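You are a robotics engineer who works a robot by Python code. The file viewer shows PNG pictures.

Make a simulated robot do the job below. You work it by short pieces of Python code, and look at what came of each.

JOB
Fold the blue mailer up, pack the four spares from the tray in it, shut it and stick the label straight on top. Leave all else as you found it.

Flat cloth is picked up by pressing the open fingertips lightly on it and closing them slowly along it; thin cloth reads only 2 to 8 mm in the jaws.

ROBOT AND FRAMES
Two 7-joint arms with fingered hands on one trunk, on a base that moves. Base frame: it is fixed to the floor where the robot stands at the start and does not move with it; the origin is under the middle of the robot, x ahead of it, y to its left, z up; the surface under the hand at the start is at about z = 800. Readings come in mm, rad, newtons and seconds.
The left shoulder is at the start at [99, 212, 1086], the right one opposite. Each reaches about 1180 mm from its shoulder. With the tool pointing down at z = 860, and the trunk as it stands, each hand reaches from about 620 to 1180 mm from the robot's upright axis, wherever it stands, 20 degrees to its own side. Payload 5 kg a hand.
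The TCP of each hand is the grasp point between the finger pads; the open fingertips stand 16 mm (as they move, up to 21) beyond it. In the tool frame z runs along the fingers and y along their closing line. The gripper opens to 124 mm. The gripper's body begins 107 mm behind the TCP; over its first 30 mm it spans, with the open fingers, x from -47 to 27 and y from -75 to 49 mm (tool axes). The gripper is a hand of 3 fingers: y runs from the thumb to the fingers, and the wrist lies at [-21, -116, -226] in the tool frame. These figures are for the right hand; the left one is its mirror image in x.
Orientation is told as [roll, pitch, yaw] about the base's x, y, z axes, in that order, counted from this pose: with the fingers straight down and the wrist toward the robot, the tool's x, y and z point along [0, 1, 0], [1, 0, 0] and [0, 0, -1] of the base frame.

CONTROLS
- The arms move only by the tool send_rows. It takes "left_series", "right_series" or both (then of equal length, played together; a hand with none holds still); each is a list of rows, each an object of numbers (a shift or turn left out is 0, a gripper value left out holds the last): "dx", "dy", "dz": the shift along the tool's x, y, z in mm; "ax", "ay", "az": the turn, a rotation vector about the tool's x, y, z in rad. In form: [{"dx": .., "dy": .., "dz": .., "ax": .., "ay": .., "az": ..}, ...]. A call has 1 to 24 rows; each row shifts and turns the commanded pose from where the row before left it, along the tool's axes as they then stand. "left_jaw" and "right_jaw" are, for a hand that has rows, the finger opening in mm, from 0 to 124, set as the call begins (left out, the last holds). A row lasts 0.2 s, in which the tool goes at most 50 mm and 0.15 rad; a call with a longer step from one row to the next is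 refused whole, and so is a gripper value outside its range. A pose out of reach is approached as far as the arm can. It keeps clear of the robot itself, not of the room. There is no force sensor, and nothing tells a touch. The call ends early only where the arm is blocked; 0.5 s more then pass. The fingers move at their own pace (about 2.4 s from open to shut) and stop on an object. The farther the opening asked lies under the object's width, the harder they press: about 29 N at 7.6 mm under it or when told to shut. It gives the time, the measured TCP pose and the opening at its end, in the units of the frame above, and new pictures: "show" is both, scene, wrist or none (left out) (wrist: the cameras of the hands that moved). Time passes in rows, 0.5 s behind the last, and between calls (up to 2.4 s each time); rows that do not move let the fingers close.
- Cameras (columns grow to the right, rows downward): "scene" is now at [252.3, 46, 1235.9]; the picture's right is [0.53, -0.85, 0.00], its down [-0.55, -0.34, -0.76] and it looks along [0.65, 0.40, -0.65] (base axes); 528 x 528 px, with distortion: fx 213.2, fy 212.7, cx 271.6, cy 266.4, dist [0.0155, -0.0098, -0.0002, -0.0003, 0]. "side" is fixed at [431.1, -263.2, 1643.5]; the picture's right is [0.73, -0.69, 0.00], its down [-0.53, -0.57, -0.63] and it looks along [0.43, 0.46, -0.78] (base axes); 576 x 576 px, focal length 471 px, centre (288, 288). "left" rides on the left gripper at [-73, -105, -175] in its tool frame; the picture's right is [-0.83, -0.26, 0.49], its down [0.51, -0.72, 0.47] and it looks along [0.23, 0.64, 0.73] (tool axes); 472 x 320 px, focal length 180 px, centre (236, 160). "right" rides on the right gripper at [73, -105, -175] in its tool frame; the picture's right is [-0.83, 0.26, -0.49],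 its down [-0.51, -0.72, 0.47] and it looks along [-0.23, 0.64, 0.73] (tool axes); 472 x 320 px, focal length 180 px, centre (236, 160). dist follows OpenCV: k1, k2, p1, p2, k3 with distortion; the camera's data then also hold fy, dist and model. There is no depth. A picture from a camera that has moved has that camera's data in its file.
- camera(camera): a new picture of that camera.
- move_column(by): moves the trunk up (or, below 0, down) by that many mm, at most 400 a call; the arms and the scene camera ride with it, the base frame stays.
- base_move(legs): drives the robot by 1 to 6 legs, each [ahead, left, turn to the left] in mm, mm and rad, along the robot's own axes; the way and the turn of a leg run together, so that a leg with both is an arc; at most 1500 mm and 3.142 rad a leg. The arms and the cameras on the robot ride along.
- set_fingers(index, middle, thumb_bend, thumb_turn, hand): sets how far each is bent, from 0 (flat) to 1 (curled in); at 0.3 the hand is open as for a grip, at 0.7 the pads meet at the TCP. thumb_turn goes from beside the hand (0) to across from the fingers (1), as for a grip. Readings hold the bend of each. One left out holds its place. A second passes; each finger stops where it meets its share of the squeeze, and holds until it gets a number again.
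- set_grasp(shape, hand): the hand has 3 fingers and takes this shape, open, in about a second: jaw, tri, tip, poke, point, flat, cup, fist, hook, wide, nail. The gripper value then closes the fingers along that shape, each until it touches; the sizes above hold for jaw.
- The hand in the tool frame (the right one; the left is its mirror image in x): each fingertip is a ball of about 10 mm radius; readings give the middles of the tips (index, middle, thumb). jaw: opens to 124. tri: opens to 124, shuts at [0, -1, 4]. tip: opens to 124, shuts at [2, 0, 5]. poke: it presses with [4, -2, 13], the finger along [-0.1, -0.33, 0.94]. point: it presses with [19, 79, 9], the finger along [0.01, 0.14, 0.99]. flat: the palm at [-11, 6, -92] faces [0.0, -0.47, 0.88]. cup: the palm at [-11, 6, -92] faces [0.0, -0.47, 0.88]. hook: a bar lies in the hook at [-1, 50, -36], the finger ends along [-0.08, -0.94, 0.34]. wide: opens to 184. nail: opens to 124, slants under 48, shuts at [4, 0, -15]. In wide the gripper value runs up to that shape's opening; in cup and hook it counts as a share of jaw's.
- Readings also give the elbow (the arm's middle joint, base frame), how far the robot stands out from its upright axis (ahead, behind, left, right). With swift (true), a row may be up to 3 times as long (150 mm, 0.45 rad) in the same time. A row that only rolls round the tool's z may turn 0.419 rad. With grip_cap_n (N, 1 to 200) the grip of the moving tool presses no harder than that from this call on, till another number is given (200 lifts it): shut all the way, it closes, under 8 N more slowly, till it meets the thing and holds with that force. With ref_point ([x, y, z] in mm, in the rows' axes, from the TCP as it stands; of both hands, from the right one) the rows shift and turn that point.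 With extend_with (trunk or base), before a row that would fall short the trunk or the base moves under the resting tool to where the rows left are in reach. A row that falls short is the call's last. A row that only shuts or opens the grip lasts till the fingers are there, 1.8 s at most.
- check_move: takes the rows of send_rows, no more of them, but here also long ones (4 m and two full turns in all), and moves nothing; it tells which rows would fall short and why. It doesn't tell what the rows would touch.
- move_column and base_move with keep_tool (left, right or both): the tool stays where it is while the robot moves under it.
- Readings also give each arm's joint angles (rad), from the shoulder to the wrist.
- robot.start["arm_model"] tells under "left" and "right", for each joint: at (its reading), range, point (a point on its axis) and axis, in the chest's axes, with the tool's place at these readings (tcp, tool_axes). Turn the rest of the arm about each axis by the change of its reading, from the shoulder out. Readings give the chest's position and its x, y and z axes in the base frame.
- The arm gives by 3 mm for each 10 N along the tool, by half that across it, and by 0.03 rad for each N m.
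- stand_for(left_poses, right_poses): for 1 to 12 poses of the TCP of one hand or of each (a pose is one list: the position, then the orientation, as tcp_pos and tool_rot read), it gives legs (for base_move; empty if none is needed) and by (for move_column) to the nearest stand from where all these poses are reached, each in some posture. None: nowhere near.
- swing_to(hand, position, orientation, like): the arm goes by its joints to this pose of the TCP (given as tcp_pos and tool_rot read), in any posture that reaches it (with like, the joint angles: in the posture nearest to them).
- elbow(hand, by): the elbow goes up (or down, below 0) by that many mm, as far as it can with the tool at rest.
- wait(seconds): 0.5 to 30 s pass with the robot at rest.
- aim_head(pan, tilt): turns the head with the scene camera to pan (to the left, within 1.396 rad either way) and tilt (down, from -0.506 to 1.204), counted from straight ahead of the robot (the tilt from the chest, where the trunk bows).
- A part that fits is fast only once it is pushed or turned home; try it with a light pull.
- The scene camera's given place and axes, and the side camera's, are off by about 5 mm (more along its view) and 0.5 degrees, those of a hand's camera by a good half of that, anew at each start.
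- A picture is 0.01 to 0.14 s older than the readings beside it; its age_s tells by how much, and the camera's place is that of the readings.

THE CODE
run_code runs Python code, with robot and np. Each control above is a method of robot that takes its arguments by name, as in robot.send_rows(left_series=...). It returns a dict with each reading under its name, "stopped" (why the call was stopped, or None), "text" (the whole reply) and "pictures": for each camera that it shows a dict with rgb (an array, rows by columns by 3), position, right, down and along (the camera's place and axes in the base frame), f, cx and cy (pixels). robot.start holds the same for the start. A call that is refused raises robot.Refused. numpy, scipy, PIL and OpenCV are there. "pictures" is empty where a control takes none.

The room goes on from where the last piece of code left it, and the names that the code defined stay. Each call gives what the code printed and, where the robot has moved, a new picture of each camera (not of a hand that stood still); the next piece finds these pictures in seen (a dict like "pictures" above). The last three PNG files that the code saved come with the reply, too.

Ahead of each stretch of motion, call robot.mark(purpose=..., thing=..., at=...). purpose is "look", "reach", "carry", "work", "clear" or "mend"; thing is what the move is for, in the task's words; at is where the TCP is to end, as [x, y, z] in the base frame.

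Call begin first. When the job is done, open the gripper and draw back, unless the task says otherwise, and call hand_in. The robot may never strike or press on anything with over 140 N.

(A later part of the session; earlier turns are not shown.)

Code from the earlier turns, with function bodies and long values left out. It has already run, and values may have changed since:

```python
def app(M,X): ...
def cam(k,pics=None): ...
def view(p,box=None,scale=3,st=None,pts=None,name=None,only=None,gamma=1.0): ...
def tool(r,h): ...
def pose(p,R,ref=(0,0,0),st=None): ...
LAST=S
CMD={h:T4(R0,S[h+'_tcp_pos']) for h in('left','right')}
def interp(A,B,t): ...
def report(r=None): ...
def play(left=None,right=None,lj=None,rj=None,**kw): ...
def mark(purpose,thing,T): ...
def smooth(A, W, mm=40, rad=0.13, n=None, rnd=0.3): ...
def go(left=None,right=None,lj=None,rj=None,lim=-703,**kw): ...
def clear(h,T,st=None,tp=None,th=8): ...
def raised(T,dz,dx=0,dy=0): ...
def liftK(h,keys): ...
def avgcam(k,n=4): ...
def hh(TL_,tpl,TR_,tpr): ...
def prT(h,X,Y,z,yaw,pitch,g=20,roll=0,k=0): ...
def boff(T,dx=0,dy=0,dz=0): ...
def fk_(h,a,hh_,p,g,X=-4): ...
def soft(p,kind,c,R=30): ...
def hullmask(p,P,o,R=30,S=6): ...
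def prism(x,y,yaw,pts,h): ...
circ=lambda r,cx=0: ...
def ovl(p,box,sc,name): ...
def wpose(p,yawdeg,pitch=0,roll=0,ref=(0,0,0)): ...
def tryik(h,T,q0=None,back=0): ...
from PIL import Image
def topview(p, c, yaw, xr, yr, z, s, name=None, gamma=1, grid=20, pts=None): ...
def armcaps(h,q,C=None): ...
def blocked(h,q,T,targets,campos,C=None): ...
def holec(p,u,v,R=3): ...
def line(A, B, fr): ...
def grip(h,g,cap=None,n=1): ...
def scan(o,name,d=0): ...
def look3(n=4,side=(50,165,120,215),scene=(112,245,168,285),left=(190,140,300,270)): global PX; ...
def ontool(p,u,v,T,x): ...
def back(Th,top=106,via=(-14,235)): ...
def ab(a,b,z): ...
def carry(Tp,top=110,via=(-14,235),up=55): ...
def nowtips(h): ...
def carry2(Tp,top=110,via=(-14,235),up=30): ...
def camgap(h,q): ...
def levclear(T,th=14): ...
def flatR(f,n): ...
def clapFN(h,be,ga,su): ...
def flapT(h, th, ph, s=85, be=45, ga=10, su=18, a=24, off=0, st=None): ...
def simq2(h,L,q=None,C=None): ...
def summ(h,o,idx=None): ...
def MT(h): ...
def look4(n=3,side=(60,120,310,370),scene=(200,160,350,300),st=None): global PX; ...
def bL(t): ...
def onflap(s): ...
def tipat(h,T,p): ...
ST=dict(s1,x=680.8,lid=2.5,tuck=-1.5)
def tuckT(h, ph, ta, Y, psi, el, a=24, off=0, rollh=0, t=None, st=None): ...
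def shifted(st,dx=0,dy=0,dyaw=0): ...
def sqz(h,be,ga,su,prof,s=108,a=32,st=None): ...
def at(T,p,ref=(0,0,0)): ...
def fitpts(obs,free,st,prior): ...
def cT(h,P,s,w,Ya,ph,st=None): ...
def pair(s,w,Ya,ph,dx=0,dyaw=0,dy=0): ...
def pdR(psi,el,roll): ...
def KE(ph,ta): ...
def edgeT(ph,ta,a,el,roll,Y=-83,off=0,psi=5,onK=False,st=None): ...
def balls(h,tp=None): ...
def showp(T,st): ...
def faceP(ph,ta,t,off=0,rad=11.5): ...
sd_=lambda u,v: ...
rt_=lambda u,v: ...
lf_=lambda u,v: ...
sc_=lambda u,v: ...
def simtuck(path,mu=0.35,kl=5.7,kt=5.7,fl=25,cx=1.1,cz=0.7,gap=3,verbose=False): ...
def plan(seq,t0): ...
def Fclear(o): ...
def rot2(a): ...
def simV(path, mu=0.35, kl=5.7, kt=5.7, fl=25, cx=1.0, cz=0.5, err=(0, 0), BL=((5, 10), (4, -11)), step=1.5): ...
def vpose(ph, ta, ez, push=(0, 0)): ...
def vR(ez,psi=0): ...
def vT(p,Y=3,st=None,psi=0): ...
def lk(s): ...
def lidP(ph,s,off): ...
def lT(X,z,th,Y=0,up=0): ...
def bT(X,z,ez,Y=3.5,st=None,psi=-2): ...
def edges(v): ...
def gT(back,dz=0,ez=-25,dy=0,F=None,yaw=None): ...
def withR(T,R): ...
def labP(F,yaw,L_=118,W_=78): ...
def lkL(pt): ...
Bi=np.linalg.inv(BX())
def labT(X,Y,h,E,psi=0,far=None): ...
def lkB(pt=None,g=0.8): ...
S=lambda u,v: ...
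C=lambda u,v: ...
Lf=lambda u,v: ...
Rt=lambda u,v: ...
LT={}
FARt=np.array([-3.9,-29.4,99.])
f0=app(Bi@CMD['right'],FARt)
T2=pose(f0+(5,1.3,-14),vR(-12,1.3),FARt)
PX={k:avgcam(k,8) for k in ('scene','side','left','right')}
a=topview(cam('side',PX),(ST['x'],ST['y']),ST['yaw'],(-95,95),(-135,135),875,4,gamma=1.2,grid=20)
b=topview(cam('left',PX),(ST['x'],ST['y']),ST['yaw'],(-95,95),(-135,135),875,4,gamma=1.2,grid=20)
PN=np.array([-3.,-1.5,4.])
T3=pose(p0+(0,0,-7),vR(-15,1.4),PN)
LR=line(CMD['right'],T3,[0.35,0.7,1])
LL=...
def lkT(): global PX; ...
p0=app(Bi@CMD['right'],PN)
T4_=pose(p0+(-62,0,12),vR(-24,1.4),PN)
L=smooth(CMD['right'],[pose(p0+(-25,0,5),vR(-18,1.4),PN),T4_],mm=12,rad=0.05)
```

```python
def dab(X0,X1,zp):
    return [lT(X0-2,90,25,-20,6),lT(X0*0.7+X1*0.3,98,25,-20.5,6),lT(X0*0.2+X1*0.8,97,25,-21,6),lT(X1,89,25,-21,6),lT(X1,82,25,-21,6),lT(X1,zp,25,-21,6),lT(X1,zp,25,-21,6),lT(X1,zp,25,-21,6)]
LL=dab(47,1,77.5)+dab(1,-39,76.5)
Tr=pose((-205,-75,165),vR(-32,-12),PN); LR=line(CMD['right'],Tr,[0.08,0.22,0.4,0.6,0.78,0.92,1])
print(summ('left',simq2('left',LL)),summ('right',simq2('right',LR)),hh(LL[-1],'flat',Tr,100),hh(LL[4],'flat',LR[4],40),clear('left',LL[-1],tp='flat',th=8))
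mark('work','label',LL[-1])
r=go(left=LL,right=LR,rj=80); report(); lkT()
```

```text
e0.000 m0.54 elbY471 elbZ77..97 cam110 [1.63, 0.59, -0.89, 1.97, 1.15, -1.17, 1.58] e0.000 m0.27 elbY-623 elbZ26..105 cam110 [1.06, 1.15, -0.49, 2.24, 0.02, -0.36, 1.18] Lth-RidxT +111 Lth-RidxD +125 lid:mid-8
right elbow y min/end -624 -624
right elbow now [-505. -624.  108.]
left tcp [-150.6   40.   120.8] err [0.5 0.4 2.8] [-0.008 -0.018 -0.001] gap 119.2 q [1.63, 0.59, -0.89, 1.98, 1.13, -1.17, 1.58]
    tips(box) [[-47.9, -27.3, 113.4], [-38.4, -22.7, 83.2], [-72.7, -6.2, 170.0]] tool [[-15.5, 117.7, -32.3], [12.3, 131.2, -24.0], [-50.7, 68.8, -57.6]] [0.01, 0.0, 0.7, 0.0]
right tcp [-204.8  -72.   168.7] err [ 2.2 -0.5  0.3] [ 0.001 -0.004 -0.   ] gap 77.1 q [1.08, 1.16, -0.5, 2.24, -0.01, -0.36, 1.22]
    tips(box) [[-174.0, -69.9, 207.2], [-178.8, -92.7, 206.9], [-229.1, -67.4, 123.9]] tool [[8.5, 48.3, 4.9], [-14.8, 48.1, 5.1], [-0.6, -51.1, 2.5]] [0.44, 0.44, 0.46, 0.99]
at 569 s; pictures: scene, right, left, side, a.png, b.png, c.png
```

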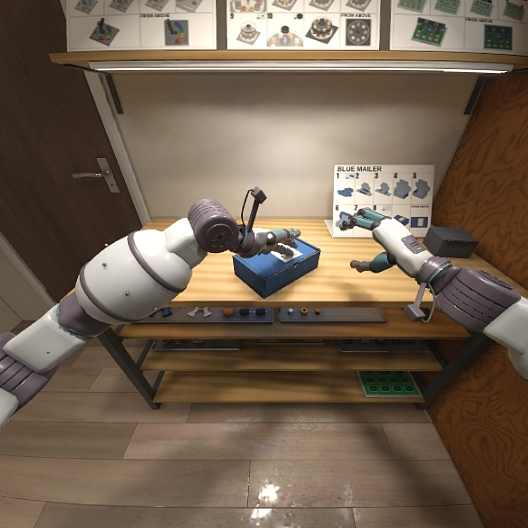

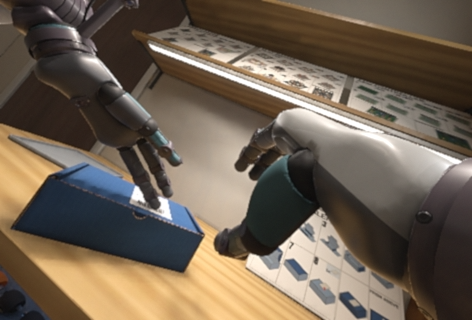

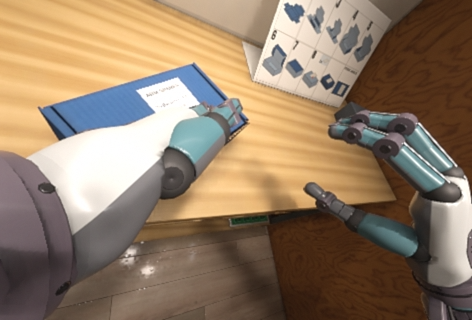

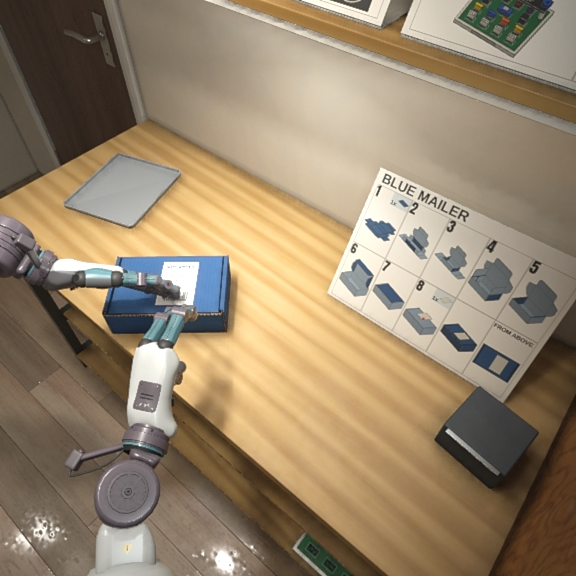

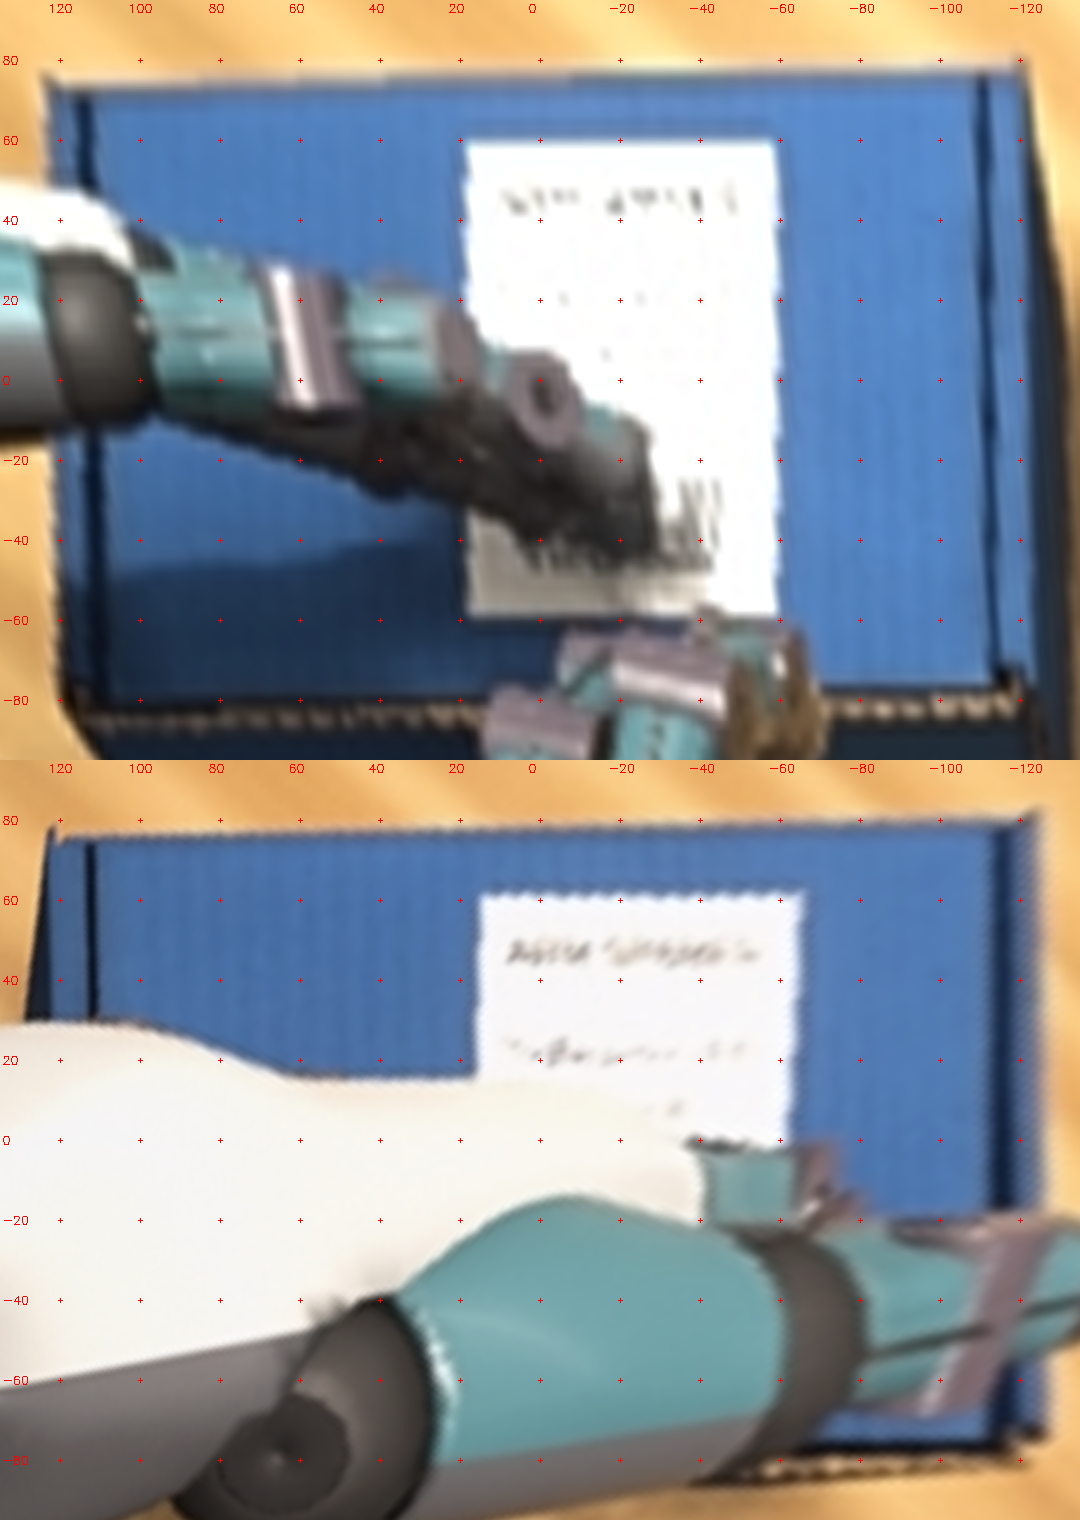

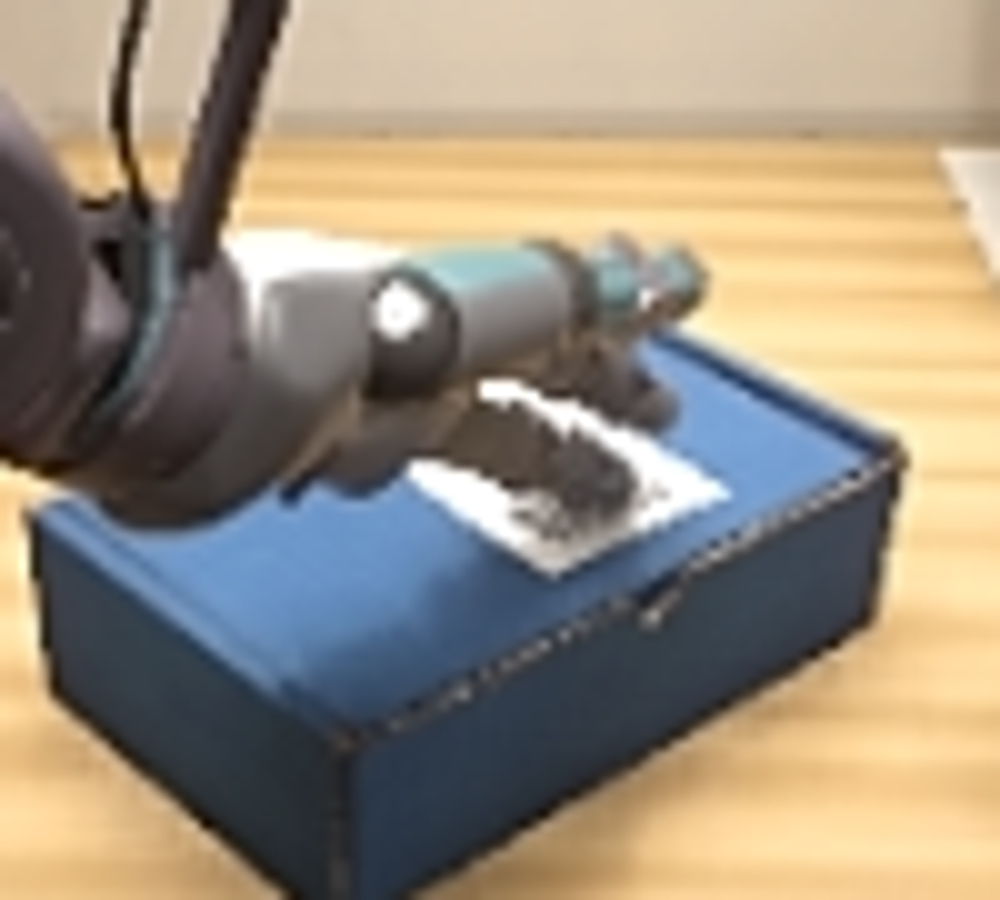

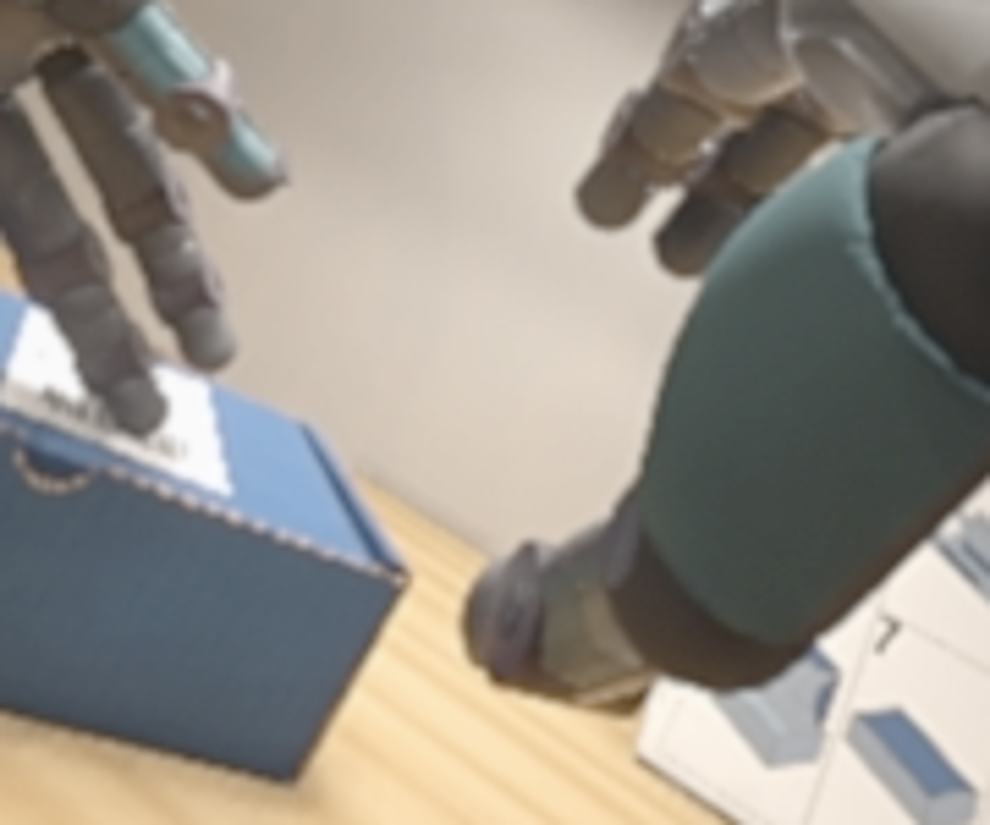

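```python
Te=lT(-45,215,25,125,10)
L=[lT(-39,88,25,-21,6)]+smooth(lT(-39,88,25,-21,6),[lT(-39,135,25,-5,6),Te],mm=34); L=L[:-1]+[interp(L[-2],L[-1],0.7),L[-1]]
print(len(L),summ('left',simq2('left',L)),clear('left',Te,tp='flat',th=60),hh(Te,'flat',CMD['right'],80))
mark('clear','blue mailer',Te)
r=go(left=L); report()
PX={k:avgcam(k,8) for k in ('scene','side','left','right')}
a=topview(cam('side',PX),(ST['x'],ST['y']),ST['yaw']+0.02,(-95,95),(-135,135),875,4,gamma=1.2,grid=20); b=topview(cam('scene',PX),(ST['x'],ST['y']),ST['yaw']+0.02,(-95,95),(-135,135),875,4,gamma=1.2,grid=20); Image.fromarray(np.vstack([a,b])).save('a.png')
view(cam('scene',PX),(222,220,332,315),9,name='b.png',gamma=0.9); a=view(cam('right',PX),(0,140,230,300),4.5,gamma=0.7); b=view(cam('left',PX),(100,60,330,260),4.5,gamma=0.9); Image.fromarray(np.vstack([a,b])).save('c.png')
```

```text
8 e0.000 m0.33 elbY471 elbZ83..163 cam110 [1.78, 0.8, -0.7, 2.18, 1.47, -1.4, 1.69]  Lidx-RidxD +205
left tcp [-157.6  182.   261.5] err [-0.6 -0.5  0.8] [ 0.003 -0.     0.002] gap 119.2 q [1.79, 0.8, -0.71, 2.18, 1.48, -1.4, 1.7]
    tips(box) [[-54.8, 116.1, 246.9], [-45.8, 126.0, 215.1], [-78.7, 132.4, 305.5]] tool [[-15.5, 117.7, -32.3], [15.6, 130.3, -24.2], [-50.7, 68.8, -57.6]] [0.01, 0.0, 0.7, 0.0]
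right tcp [-206.4  -72.2  168.2] err [ 0.5 -0.7 -0.2] [ 0.001 -0.004 -0.   ] gap 77.1 q [1.08, 1.16, -0.5, 2.24, -0.01, -0.36, 1.22]
    tips(box) [[-175.7, -70.1, 206.7], [-180.5, -92.9, 206.4], [-230.7, -67.5, 123.4]] tool [[8.5, 48.3, 4.9], [-14.8, 48.1, 5.1], [-0.6, -51.1, 2.5]] [0.44, 0.44, 0.46, 0.99]
at 571 s; pictures: scene, left, side, a.png, b.png, c.png
```

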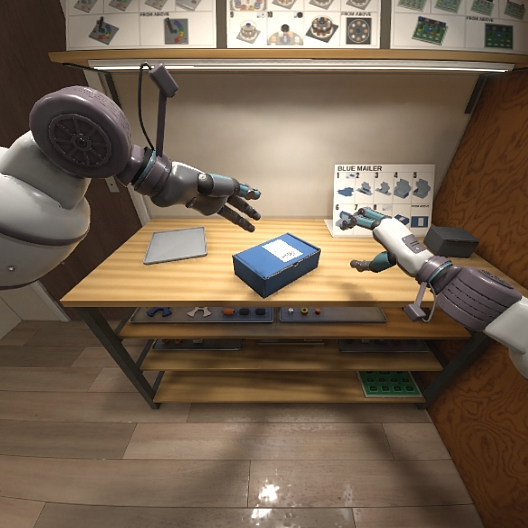

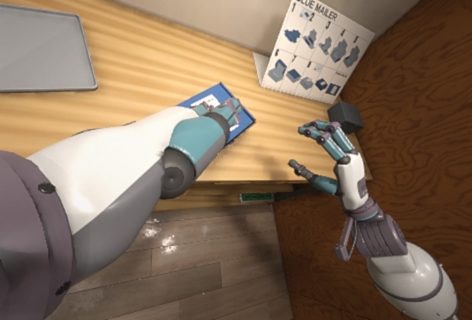

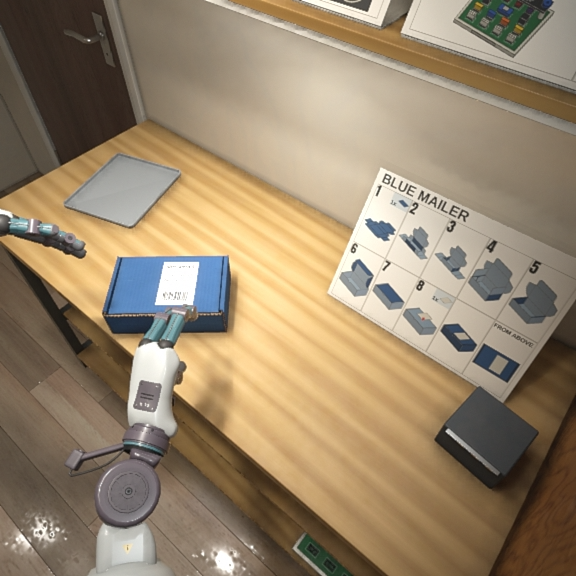

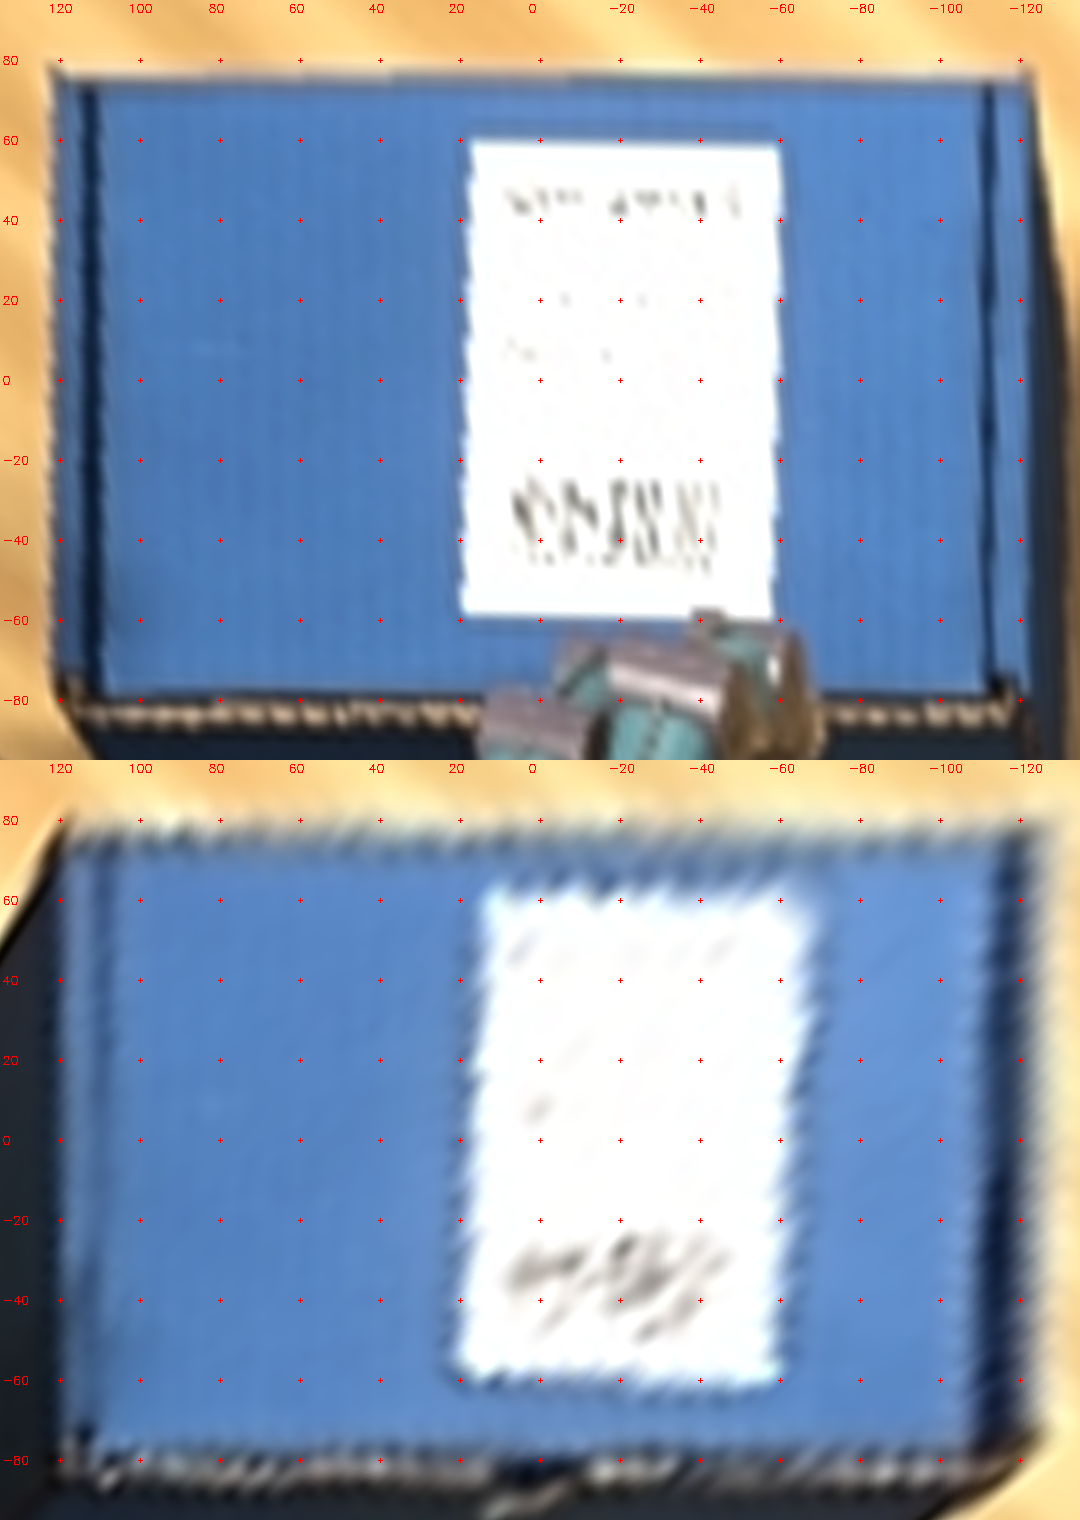

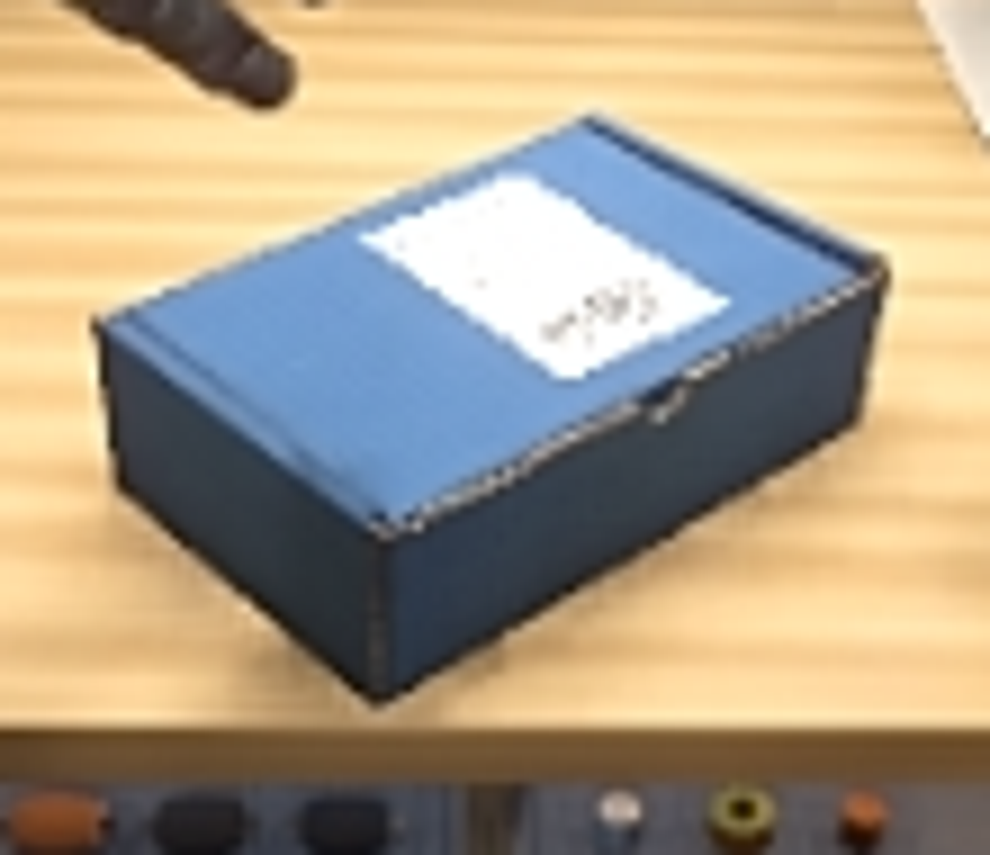

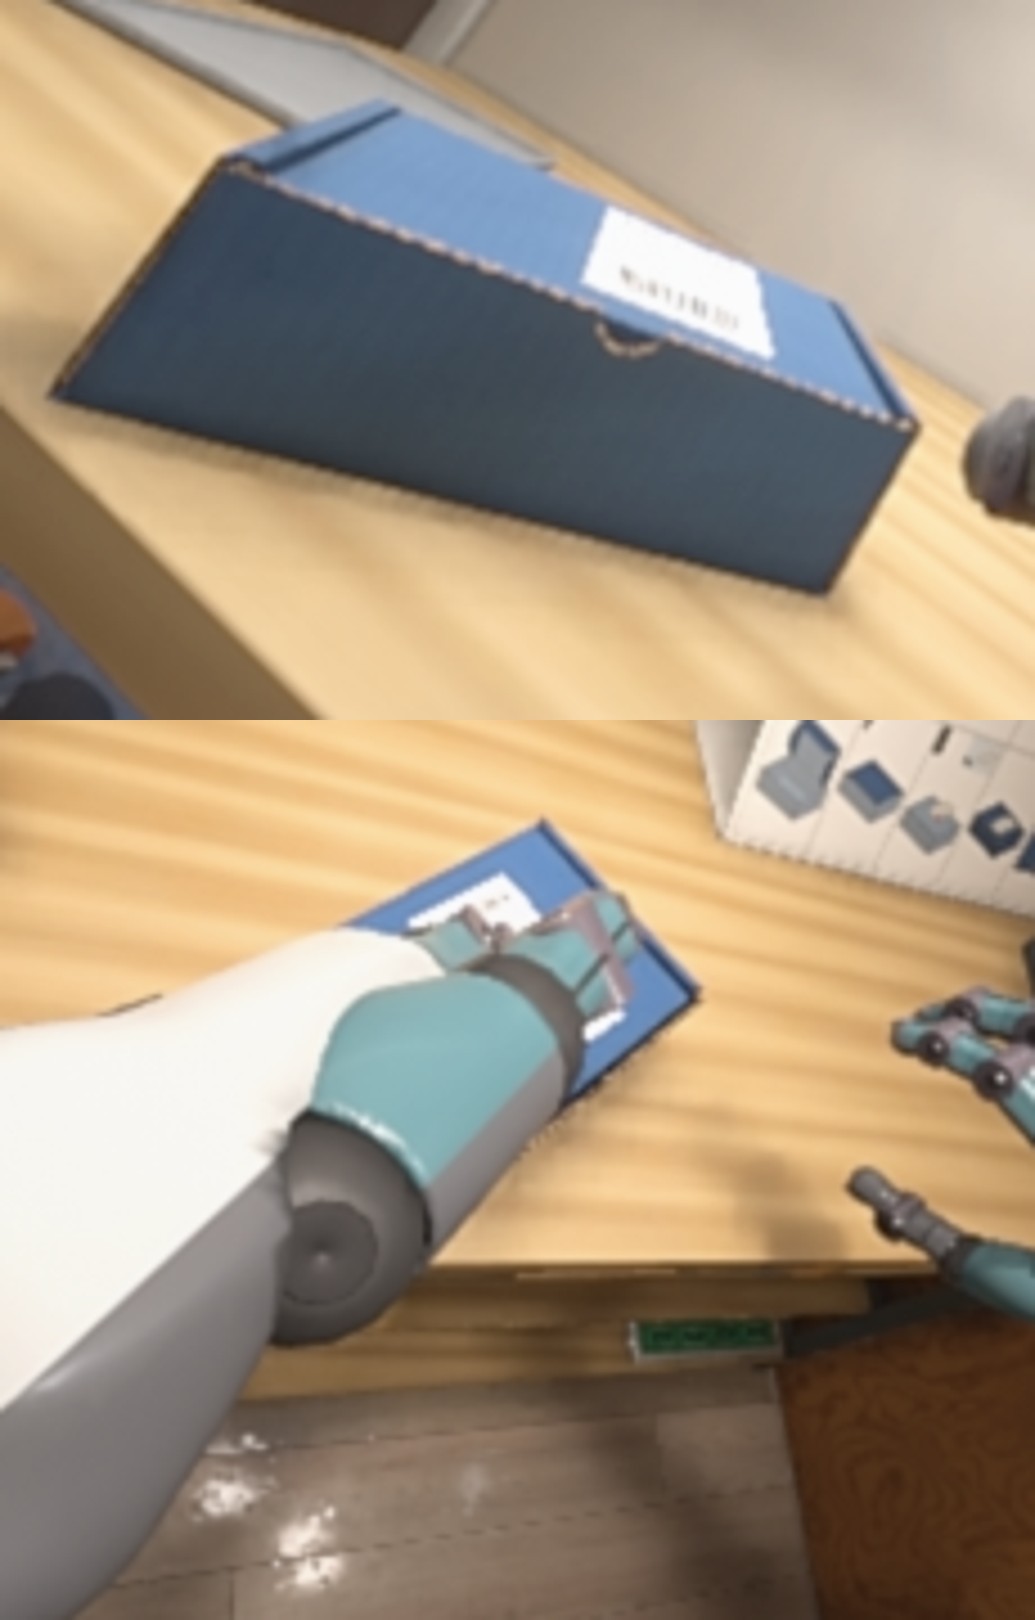

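```python
A=robot.start['pictures']['side']['rgb']; B=avgcam('side',6); PX['side']=B
Image.fromarray(np.hstack([A,B['rgb']])).resize((1728,864),Image.BICUBIC).save('a.png')
im=topview(cam('side',PX),(ST['x'],ST['y']),ST['yaw']+0.02,(-95,95),(-135,135),876,4,grid=1000).astype(float)[...,0]
def ev(y0,y1,xs):
    o=[]
    for X in xs:
        r_=int((95-X)*4); c0,c1=int((135-y0)*4),int((135-y1)*4); v=im[r_-3:r_+4,c0:c1].mean(0); g=np.abs(np.gradient(v))**2; o.append(135-(c0+(g*np.arange(len(g))).sum()/g.sum())/4)
    return np.polyfit(xs,o,1)
xs=np.arange(-48,52,2.); l,r_=ev(26,12,xs),ev(-52,-66,xs); w1,w2=ev(116,106,xs),ev(-106,-116,xs)
print('label edges',np.round(l,3),np.round(r_,3),'lid edges',np.round(w1,3),np.round(w2,3),'angle deg %.1f'%np.degrees((l[0]+r_[0]-w1[0]-w2[0])/2),'offset %.1f'%((l[1]+r_[1]-w1[1]-w2[1])/2))
```

```text
label edges [-0.019 18.214] [-1.9000e-02 -5.9548e+01] lid edges [8.00000e-03 1.11519e+02] [ 1.0000e-03 -1.1194e+02] angle deg -1.3 offset -20.5
at 571 s; pictures: a.png
```

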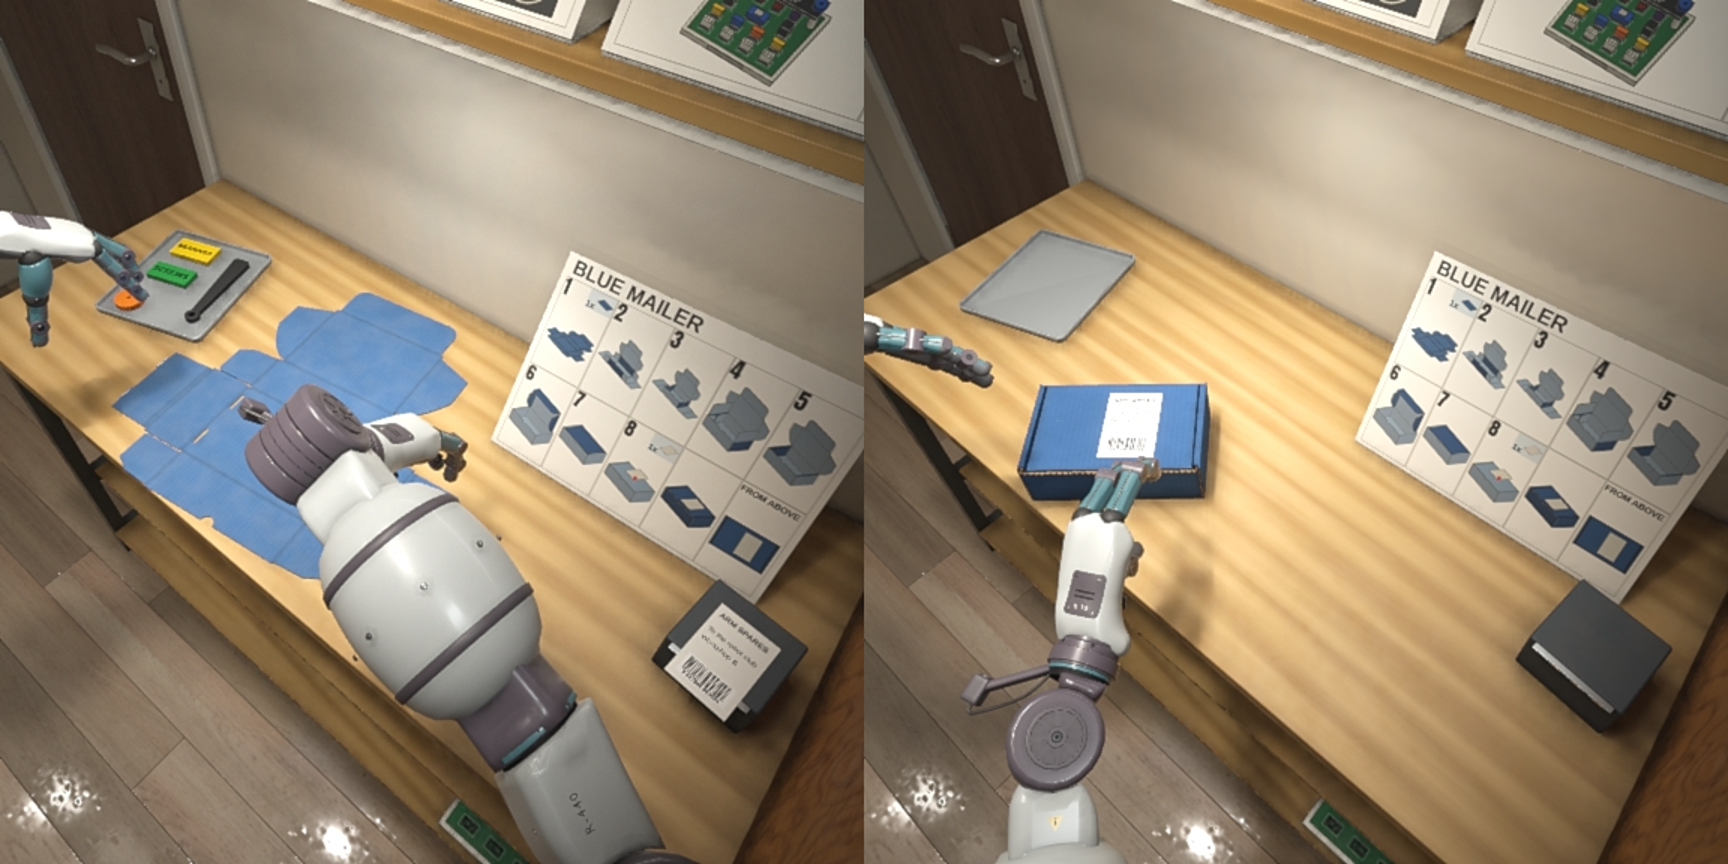

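Request:
hand_in()

```text
Handed in.
```

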